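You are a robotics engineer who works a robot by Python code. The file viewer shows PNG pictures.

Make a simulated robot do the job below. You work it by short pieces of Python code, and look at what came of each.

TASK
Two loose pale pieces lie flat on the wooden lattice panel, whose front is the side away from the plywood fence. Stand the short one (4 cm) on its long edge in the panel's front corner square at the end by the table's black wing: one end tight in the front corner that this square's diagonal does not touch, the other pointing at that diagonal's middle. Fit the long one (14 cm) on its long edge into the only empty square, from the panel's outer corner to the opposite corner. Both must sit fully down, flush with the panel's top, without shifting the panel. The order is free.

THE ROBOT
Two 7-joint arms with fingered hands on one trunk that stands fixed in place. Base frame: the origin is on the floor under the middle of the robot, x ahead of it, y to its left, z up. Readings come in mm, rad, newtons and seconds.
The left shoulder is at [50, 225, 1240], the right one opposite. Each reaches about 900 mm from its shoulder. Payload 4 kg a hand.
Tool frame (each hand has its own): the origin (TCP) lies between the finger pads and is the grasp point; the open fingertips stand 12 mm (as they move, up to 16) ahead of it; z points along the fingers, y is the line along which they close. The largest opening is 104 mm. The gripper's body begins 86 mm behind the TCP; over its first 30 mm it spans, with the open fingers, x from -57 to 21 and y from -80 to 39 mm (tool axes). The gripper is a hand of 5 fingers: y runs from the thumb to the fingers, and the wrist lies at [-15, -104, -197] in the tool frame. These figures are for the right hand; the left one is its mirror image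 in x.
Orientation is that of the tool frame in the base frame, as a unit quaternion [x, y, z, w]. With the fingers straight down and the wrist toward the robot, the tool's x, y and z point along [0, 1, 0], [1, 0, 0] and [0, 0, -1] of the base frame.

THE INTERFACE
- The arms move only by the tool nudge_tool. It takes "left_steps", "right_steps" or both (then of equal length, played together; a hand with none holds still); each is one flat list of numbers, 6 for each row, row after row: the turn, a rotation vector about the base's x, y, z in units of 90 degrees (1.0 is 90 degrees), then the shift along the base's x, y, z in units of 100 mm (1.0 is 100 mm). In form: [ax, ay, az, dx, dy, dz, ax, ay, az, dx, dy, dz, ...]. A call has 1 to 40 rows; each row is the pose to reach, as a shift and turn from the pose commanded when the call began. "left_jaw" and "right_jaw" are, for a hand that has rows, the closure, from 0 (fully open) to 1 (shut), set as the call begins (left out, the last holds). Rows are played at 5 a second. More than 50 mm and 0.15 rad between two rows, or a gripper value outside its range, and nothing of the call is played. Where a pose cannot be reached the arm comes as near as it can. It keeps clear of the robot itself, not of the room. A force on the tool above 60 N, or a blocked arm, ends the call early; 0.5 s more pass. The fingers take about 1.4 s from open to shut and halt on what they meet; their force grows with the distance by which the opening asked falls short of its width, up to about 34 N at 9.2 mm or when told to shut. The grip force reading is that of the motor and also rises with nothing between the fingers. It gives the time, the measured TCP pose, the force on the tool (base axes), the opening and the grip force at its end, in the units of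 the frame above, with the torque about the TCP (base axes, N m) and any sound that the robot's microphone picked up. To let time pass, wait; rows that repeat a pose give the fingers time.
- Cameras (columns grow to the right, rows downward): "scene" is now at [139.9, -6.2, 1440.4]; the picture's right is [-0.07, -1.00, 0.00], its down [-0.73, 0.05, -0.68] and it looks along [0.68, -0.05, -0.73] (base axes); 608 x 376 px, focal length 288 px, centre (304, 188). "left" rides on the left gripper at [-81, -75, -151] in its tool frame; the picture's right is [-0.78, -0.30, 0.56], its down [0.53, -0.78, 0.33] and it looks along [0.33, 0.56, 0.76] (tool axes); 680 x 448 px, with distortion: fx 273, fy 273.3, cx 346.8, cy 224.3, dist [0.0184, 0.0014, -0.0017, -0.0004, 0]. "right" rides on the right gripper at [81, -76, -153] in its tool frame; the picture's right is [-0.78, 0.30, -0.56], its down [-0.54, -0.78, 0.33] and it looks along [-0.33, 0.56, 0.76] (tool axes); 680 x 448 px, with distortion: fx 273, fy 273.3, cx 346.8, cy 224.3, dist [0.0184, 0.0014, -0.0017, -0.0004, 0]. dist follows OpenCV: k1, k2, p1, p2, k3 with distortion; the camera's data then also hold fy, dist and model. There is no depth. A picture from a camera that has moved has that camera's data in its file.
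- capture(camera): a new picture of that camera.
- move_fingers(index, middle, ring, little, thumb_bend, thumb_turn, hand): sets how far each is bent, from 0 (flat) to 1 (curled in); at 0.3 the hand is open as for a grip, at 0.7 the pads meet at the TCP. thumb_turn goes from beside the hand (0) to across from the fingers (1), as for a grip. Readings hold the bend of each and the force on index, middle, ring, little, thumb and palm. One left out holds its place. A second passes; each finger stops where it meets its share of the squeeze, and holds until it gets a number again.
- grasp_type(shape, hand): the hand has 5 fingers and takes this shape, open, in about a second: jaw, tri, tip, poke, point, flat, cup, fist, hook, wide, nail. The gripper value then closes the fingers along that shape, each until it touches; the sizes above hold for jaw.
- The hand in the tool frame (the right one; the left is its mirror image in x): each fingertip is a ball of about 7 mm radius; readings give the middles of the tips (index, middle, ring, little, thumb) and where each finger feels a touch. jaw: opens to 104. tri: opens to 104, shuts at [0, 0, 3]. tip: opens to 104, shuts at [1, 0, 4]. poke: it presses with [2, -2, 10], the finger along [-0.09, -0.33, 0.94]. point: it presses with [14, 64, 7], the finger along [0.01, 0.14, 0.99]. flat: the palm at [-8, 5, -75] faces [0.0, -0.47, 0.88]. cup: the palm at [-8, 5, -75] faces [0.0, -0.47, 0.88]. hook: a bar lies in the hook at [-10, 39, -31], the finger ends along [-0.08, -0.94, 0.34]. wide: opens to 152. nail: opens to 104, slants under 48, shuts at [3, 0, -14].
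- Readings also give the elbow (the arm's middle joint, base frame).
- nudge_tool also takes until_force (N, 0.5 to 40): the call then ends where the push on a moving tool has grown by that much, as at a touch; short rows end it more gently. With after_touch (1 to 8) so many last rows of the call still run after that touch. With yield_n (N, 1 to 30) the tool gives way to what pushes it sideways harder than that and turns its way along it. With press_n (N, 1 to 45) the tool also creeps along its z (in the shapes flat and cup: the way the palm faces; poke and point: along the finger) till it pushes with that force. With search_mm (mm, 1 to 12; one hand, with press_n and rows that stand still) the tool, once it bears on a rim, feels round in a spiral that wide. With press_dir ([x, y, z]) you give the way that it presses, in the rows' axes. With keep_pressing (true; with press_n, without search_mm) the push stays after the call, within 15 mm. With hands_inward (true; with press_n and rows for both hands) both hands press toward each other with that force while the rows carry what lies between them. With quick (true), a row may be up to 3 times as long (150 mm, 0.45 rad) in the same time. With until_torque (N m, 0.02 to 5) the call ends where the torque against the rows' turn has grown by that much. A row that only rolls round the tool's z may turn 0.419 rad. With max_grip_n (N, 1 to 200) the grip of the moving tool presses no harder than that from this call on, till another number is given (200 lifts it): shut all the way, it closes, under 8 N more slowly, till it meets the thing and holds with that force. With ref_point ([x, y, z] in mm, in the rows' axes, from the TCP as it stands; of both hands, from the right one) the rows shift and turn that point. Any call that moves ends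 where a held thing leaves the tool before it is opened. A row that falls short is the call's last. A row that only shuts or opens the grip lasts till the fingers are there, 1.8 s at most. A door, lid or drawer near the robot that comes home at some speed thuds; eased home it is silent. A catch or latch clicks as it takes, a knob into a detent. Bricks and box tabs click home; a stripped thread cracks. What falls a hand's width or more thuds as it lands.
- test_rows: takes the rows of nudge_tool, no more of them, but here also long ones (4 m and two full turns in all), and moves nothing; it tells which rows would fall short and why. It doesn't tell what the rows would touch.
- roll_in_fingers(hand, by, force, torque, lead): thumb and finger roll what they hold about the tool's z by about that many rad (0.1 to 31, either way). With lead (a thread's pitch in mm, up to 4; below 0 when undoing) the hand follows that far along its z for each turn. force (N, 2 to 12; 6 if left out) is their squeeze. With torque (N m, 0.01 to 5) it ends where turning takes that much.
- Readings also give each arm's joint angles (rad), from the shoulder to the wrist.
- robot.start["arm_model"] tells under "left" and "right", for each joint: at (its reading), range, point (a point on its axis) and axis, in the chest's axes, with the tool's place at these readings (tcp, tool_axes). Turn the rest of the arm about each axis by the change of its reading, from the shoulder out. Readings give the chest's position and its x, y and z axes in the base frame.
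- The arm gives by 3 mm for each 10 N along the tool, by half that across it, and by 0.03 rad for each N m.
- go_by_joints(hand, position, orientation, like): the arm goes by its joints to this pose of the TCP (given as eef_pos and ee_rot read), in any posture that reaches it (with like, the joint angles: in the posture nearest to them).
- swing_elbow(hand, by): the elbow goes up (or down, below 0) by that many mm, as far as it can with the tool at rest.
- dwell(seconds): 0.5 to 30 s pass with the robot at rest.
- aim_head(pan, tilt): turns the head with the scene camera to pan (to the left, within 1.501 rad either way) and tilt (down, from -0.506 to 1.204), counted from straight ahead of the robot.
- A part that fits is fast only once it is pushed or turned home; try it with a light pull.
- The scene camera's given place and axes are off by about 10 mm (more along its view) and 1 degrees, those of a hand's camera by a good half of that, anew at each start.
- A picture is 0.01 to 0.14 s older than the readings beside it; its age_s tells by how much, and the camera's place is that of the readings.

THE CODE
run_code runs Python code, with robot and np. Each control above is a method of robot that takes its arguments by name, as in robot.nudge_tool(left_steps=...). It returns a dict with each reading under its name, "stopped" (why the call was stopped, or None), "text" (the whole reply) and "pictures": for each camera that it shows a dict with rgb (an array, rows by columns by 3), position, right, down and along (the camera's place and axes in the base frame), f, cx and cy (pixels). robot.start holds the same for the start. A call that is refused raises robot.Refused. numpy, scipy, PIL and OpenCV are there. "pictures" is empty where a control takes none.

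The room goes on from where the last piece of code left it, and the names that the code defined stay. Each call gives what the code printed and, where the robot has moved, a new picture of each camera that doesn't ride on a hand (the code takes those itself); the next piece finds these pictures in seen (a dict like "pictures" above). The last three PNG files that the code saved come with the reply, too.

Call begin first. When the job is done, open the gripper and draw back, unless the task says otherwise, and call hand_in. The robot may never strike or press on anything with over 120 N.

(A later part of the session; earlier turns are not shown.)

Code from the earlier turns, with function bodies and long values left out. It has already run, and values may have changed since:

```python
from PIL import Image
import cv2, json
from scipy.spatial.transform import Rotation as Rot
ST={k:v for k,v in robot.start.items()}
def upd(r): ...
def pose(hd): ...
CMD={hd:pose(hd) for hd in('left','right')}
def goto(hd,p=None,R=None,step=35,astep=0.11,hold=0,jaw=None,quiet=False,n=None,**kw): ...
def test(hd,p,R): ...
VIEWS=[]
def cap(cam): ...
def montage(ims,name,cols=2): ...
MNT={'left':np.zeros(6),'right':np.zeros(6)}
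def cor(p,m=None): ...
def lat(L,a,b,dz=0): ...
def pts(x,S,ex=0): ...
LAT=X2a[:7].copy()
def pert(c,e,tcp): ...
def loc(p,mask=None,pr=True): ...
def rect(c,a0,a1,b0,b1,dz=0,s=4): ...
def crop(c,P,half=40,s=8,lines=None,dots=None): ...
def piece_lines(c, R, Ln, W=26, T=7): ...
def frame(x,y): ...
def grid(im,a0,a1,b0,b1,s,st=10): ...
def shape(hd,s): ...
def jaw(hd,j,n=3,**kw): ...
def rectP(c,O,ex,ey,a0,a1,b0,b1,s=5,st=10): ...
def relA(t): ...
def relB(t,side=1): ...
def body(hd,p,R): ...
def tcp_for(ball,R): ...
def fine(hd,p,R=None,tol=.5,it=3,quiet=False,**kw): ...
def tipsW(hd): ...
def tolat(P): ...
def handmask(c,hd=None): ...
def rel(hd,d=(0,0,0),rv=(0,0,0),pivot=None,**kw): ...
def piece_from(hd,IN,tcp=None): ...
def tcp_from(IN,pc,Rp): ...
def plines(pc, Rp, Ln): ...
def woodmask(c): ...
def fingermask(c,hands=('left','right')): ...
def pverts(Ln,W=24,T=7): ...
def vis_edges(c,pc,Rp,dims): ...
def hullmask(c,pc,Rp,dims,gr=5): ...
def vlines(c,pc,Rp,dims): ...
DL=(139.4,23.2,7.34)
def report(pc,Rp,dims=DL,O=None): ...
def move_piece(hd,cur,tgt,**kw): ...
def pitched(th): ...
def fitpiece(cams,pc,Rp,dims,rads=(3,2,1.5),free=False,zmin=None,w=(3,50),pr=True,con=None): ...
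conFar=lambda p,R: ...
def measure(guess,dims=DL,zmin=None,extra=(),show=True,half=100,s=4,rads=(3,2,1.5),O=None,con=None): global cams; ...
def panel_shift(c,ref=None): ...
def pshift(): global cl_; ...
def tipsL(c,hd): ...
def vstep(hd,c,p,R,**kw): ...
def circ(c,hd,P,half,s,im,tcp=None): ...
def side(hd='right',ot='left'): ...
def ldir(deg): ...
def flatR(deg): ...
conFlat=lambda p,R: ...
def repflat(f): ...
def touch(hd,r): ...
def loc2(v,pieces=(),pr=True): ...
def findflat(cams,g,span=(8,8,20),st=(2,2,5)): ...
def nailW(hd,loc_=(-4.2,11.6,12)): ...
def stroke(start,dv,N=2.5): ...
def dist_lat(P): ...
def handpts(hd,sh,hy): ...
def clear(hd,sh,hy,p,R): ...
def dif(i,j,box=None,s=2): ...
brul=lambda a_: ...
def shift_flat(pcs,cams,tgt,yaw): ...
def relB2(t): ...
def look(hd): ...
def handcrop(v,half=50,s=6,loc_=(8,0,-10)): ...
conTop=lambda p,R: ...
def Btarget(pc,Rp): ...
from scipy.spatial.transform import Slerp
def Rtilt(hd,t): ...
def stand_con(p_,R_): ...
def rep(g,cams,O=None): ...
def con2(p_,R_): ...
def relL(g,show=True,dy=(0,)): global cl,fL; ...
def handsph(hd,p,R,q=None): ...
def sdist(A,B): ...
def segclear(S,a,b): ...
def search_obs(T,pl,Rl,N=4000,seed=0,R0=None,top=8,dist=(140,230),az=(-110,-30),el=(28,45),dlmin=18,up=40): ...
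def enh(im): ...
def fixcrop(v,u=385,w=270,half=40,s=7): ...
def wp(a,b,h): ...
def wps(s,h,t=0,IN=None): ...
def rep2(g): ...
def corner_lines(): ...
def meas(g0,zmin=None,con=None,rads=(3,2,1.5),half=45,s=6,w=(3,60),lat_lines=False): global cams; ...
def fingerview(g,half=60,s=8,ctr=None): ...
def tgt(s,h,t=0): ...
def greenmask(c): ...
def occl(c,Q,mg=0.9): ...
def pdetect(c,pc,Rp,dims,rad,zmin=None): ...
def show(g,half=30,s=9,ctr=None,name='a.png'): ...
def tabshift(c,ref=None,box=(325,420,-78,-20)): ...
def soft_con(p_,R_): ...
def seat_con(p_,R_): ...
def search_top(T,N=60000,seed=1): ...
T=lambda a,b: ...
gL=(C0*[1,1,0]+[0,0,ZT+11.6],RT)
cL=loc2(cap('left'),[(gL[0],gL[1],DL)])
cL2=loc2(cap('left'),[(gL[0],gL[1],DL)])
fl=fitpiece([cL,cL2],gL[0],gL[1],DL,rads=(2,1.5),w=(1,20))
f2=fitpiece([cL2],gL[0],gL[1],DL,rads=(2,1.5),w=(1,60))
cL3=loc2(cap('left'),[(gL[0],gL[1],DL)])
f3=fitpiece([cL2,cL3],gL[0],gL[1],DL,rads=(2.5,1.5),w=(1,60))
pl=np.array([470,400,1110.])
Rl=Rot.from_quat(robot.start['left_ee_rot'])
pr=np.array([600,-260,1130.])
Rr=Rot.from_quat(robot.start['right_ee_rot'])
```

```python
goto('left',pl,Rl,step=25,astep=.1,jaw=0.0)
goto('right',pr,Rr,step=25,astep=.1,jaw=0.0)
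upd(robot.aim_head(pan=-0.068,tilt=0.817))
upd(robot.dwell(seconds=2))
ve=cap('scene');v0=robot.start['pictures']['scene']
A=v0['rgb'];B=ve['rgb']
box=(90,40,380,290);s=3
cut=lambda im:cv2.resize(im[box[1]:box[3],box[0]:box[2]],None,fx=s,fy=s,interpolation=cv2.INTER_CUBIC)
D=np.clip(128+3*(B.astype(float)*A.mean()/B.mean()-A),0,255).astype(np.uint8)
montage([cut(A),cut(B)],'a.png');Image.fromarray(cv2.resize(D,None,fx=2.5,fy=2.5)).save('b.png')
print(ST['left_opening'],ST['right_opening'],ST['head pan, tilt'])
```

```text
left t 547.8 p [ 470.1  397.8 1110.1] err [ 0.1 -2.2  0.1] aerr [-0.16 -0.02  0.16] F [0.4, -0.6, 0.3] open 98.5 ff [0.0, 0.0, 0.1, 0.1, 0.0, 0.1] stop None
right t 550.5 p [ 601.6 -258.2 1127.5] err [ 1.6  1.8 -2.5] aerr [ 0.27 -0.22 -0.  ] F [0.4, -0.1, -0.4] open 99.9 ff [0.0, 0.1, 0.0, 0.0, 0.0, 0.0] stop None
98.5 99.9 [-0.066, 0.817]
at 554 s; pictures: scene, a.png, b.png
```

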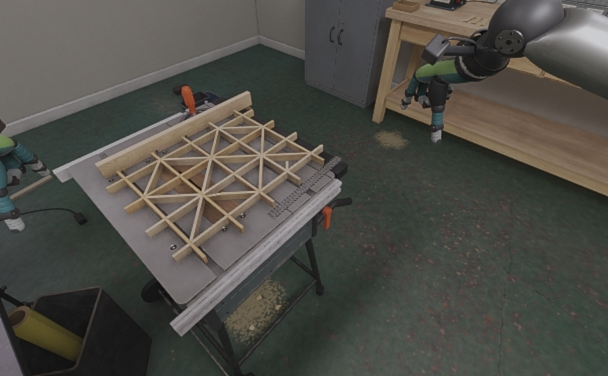

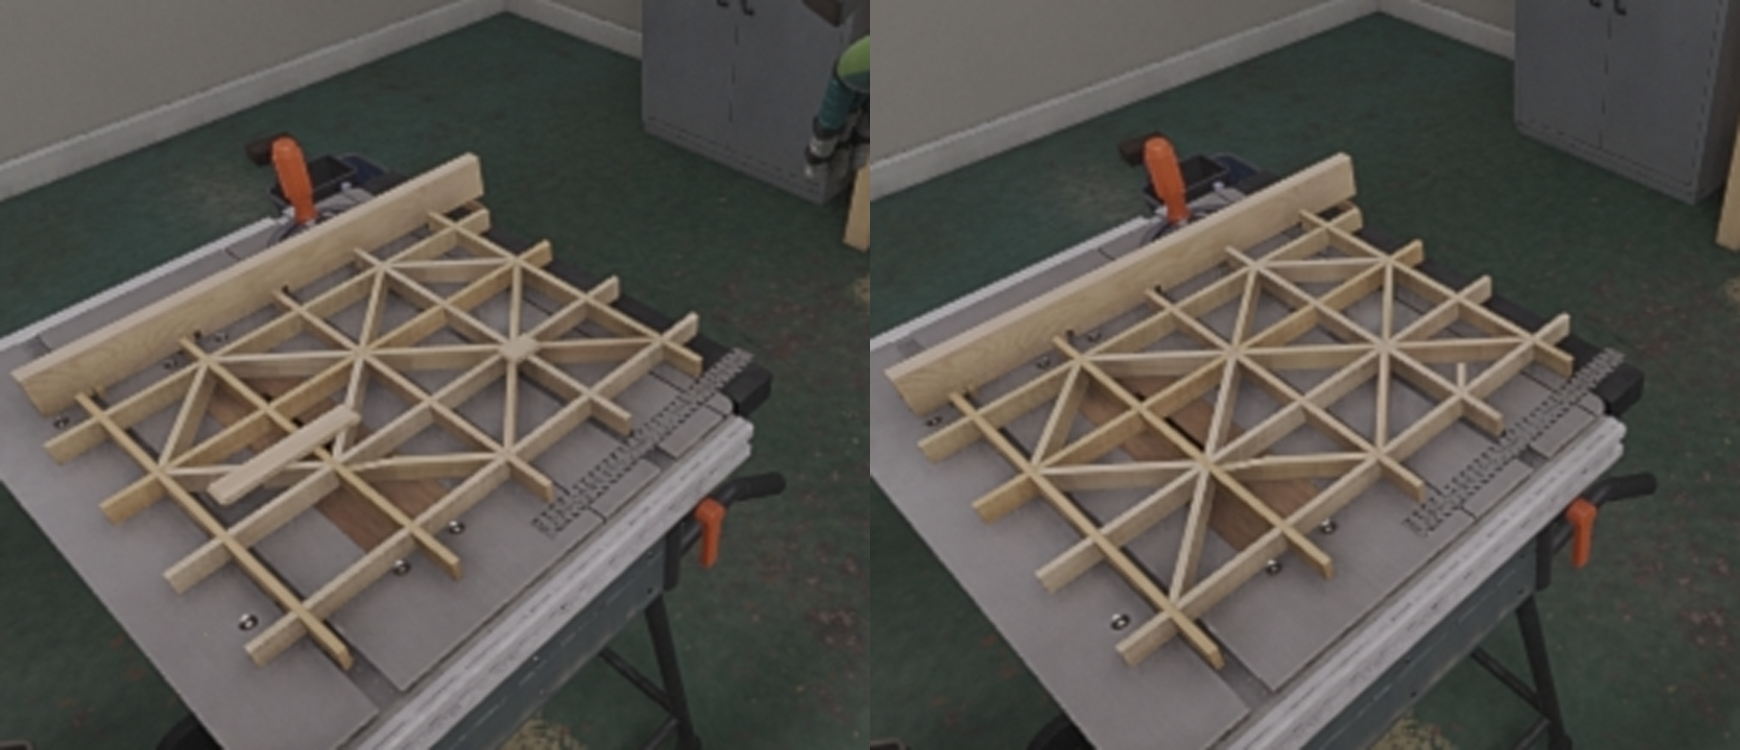

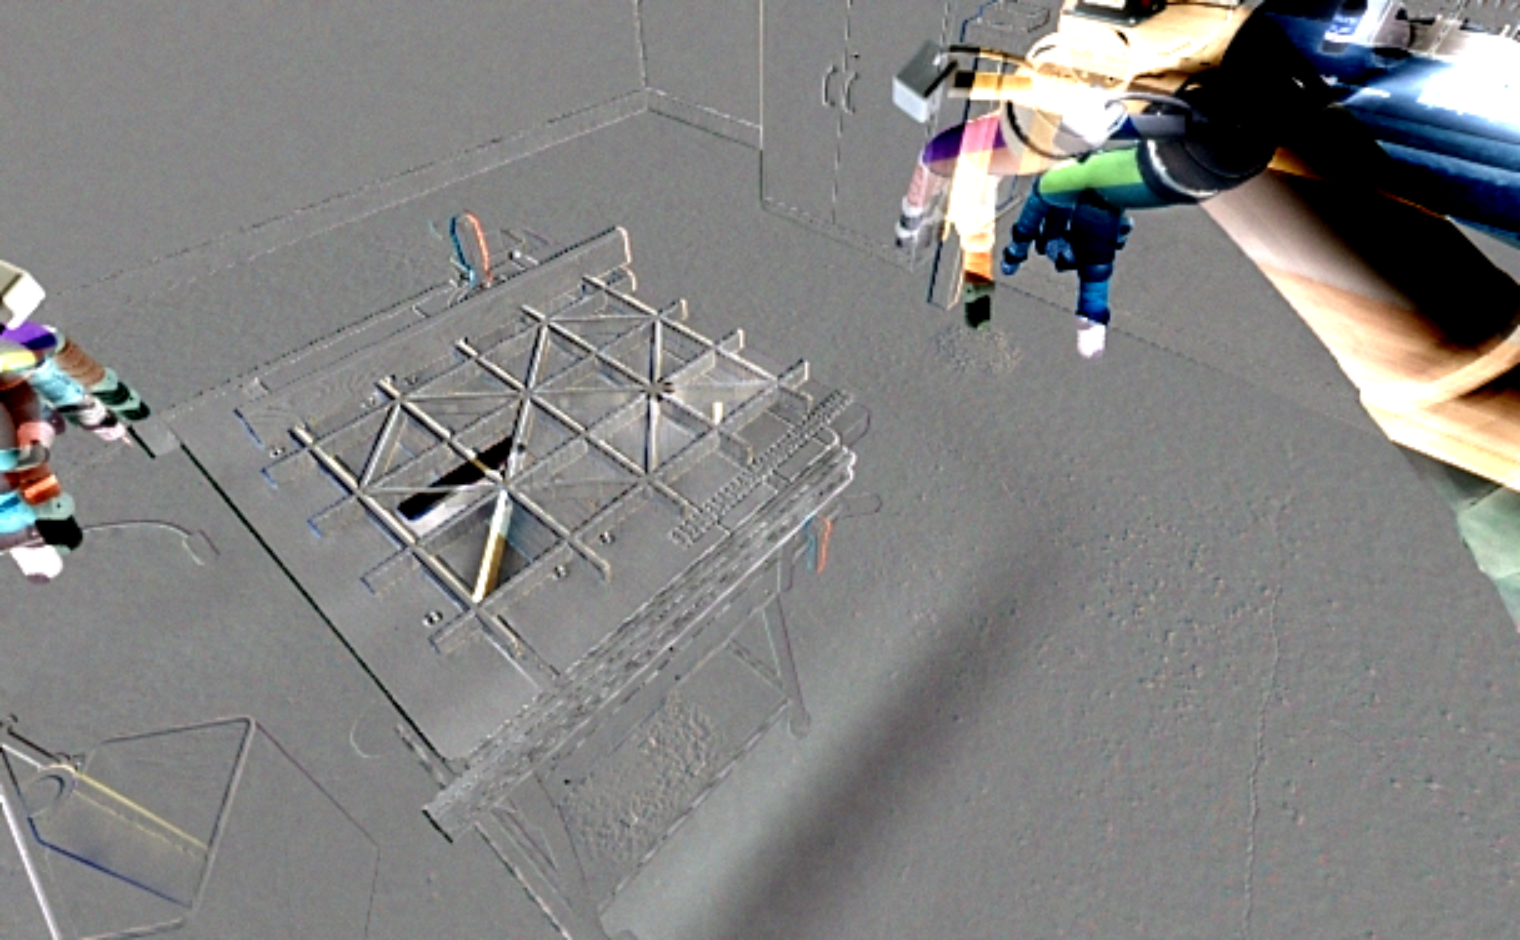

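```python
gA=cv2.cvtColor(A,cv2.COLOR_RGB2GRAY).astype(np.float32);gB=cv2.cvtColor(B,cv2.COLOR_RGB2GRAY).astype(np.float32)
m=np.ones(gA.shape,np.uint8);m[:200,350:]=0;m[80:250,:65]=0;m[200:,290:]=0
c0=cor(dict(v0,cam='scene')) if 'scene' in MNT else dict(v0,cam='scene')
poly=np.array([[100,185],[250,100],[345,150],[340,175],[280,225],[205,272],[165,265]],np.int32);cv2.fillPoly(m,[poly],0)
H=np.eye(3,dtype=np.float32)
_,H=cv2.findTransformECC(gA,gB,H,cv2.MOTION_HOMOGRAPHY,(3,200,1e-7),m,3)
Bw=cv2.warpPerspective(gB,H,gA.shape[::-1],flags=cv2.INTER_CUBIC|cv2.WARP_INVERSE_MAP)
def lsh(u,v,h=11):
    Wm=np.eye(2,3,dtype=np.float32)
    _,Wm=cv2.findTransformECC(gA[v-h:v+h,u-h:u+h].copy(),Bw[v-h:v+h,u-h:u+h].copy(),Wm,cv2.MOTION_TRANSLATION,(3,100,1e-6),None,1)
    return Wm[:,2].round(2)
for nm,(u,v) in dict(back_left=(128,183),mid=(217,130),back_wing=(262,127),front_wing=(313,153),front_mid=(260,191),left=(162,222),fence=(215,108),rail=(270,240)).items():
    print(nm,lsh(u,v),'px  (about 2.8 mm/px across)')
Image.fromarray(cv2.resize(np.clip(128+4*(Bw*gA.mean()/gB.mean()-gA),0,255).astype(np.uint8)[60:300,80:370],None,fx=4,fy=4)).save('b.png')
```

```text
back_left [0.31 0.05] px  (about 2.8 mm/px across)
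mid [ 0.1  -0.18] px  (about 2.8 mm/px across)
back_wing [-0.07 -0.12] px  (about 2.8 mm/px across)
front_wing [-0.21 -0.06] px  (about 2.8 mm/px across)
front_mid [-0.09  0.04] px  (about 2.8 mm/px across)
left [0.02 0.08] px  (about 2.8 mm/px across)
fence [0.04 0.04] px  (about 2.8 mm/px across)
rail [-0.47  0.47] px  (about 2.8 mm/px across)
at 554 s; pictures: b.png
```

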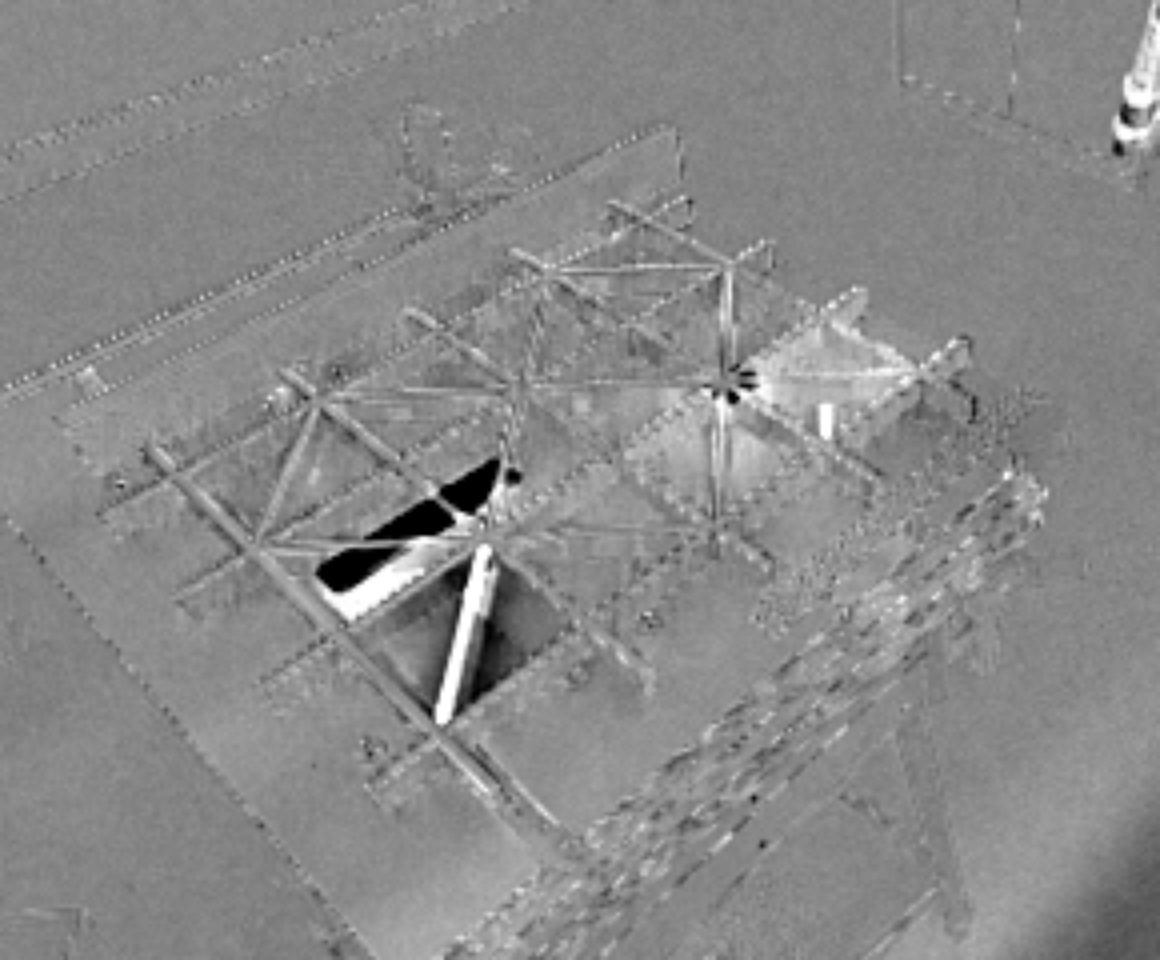

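Request:
hand_in()

```text
Handed in.
```

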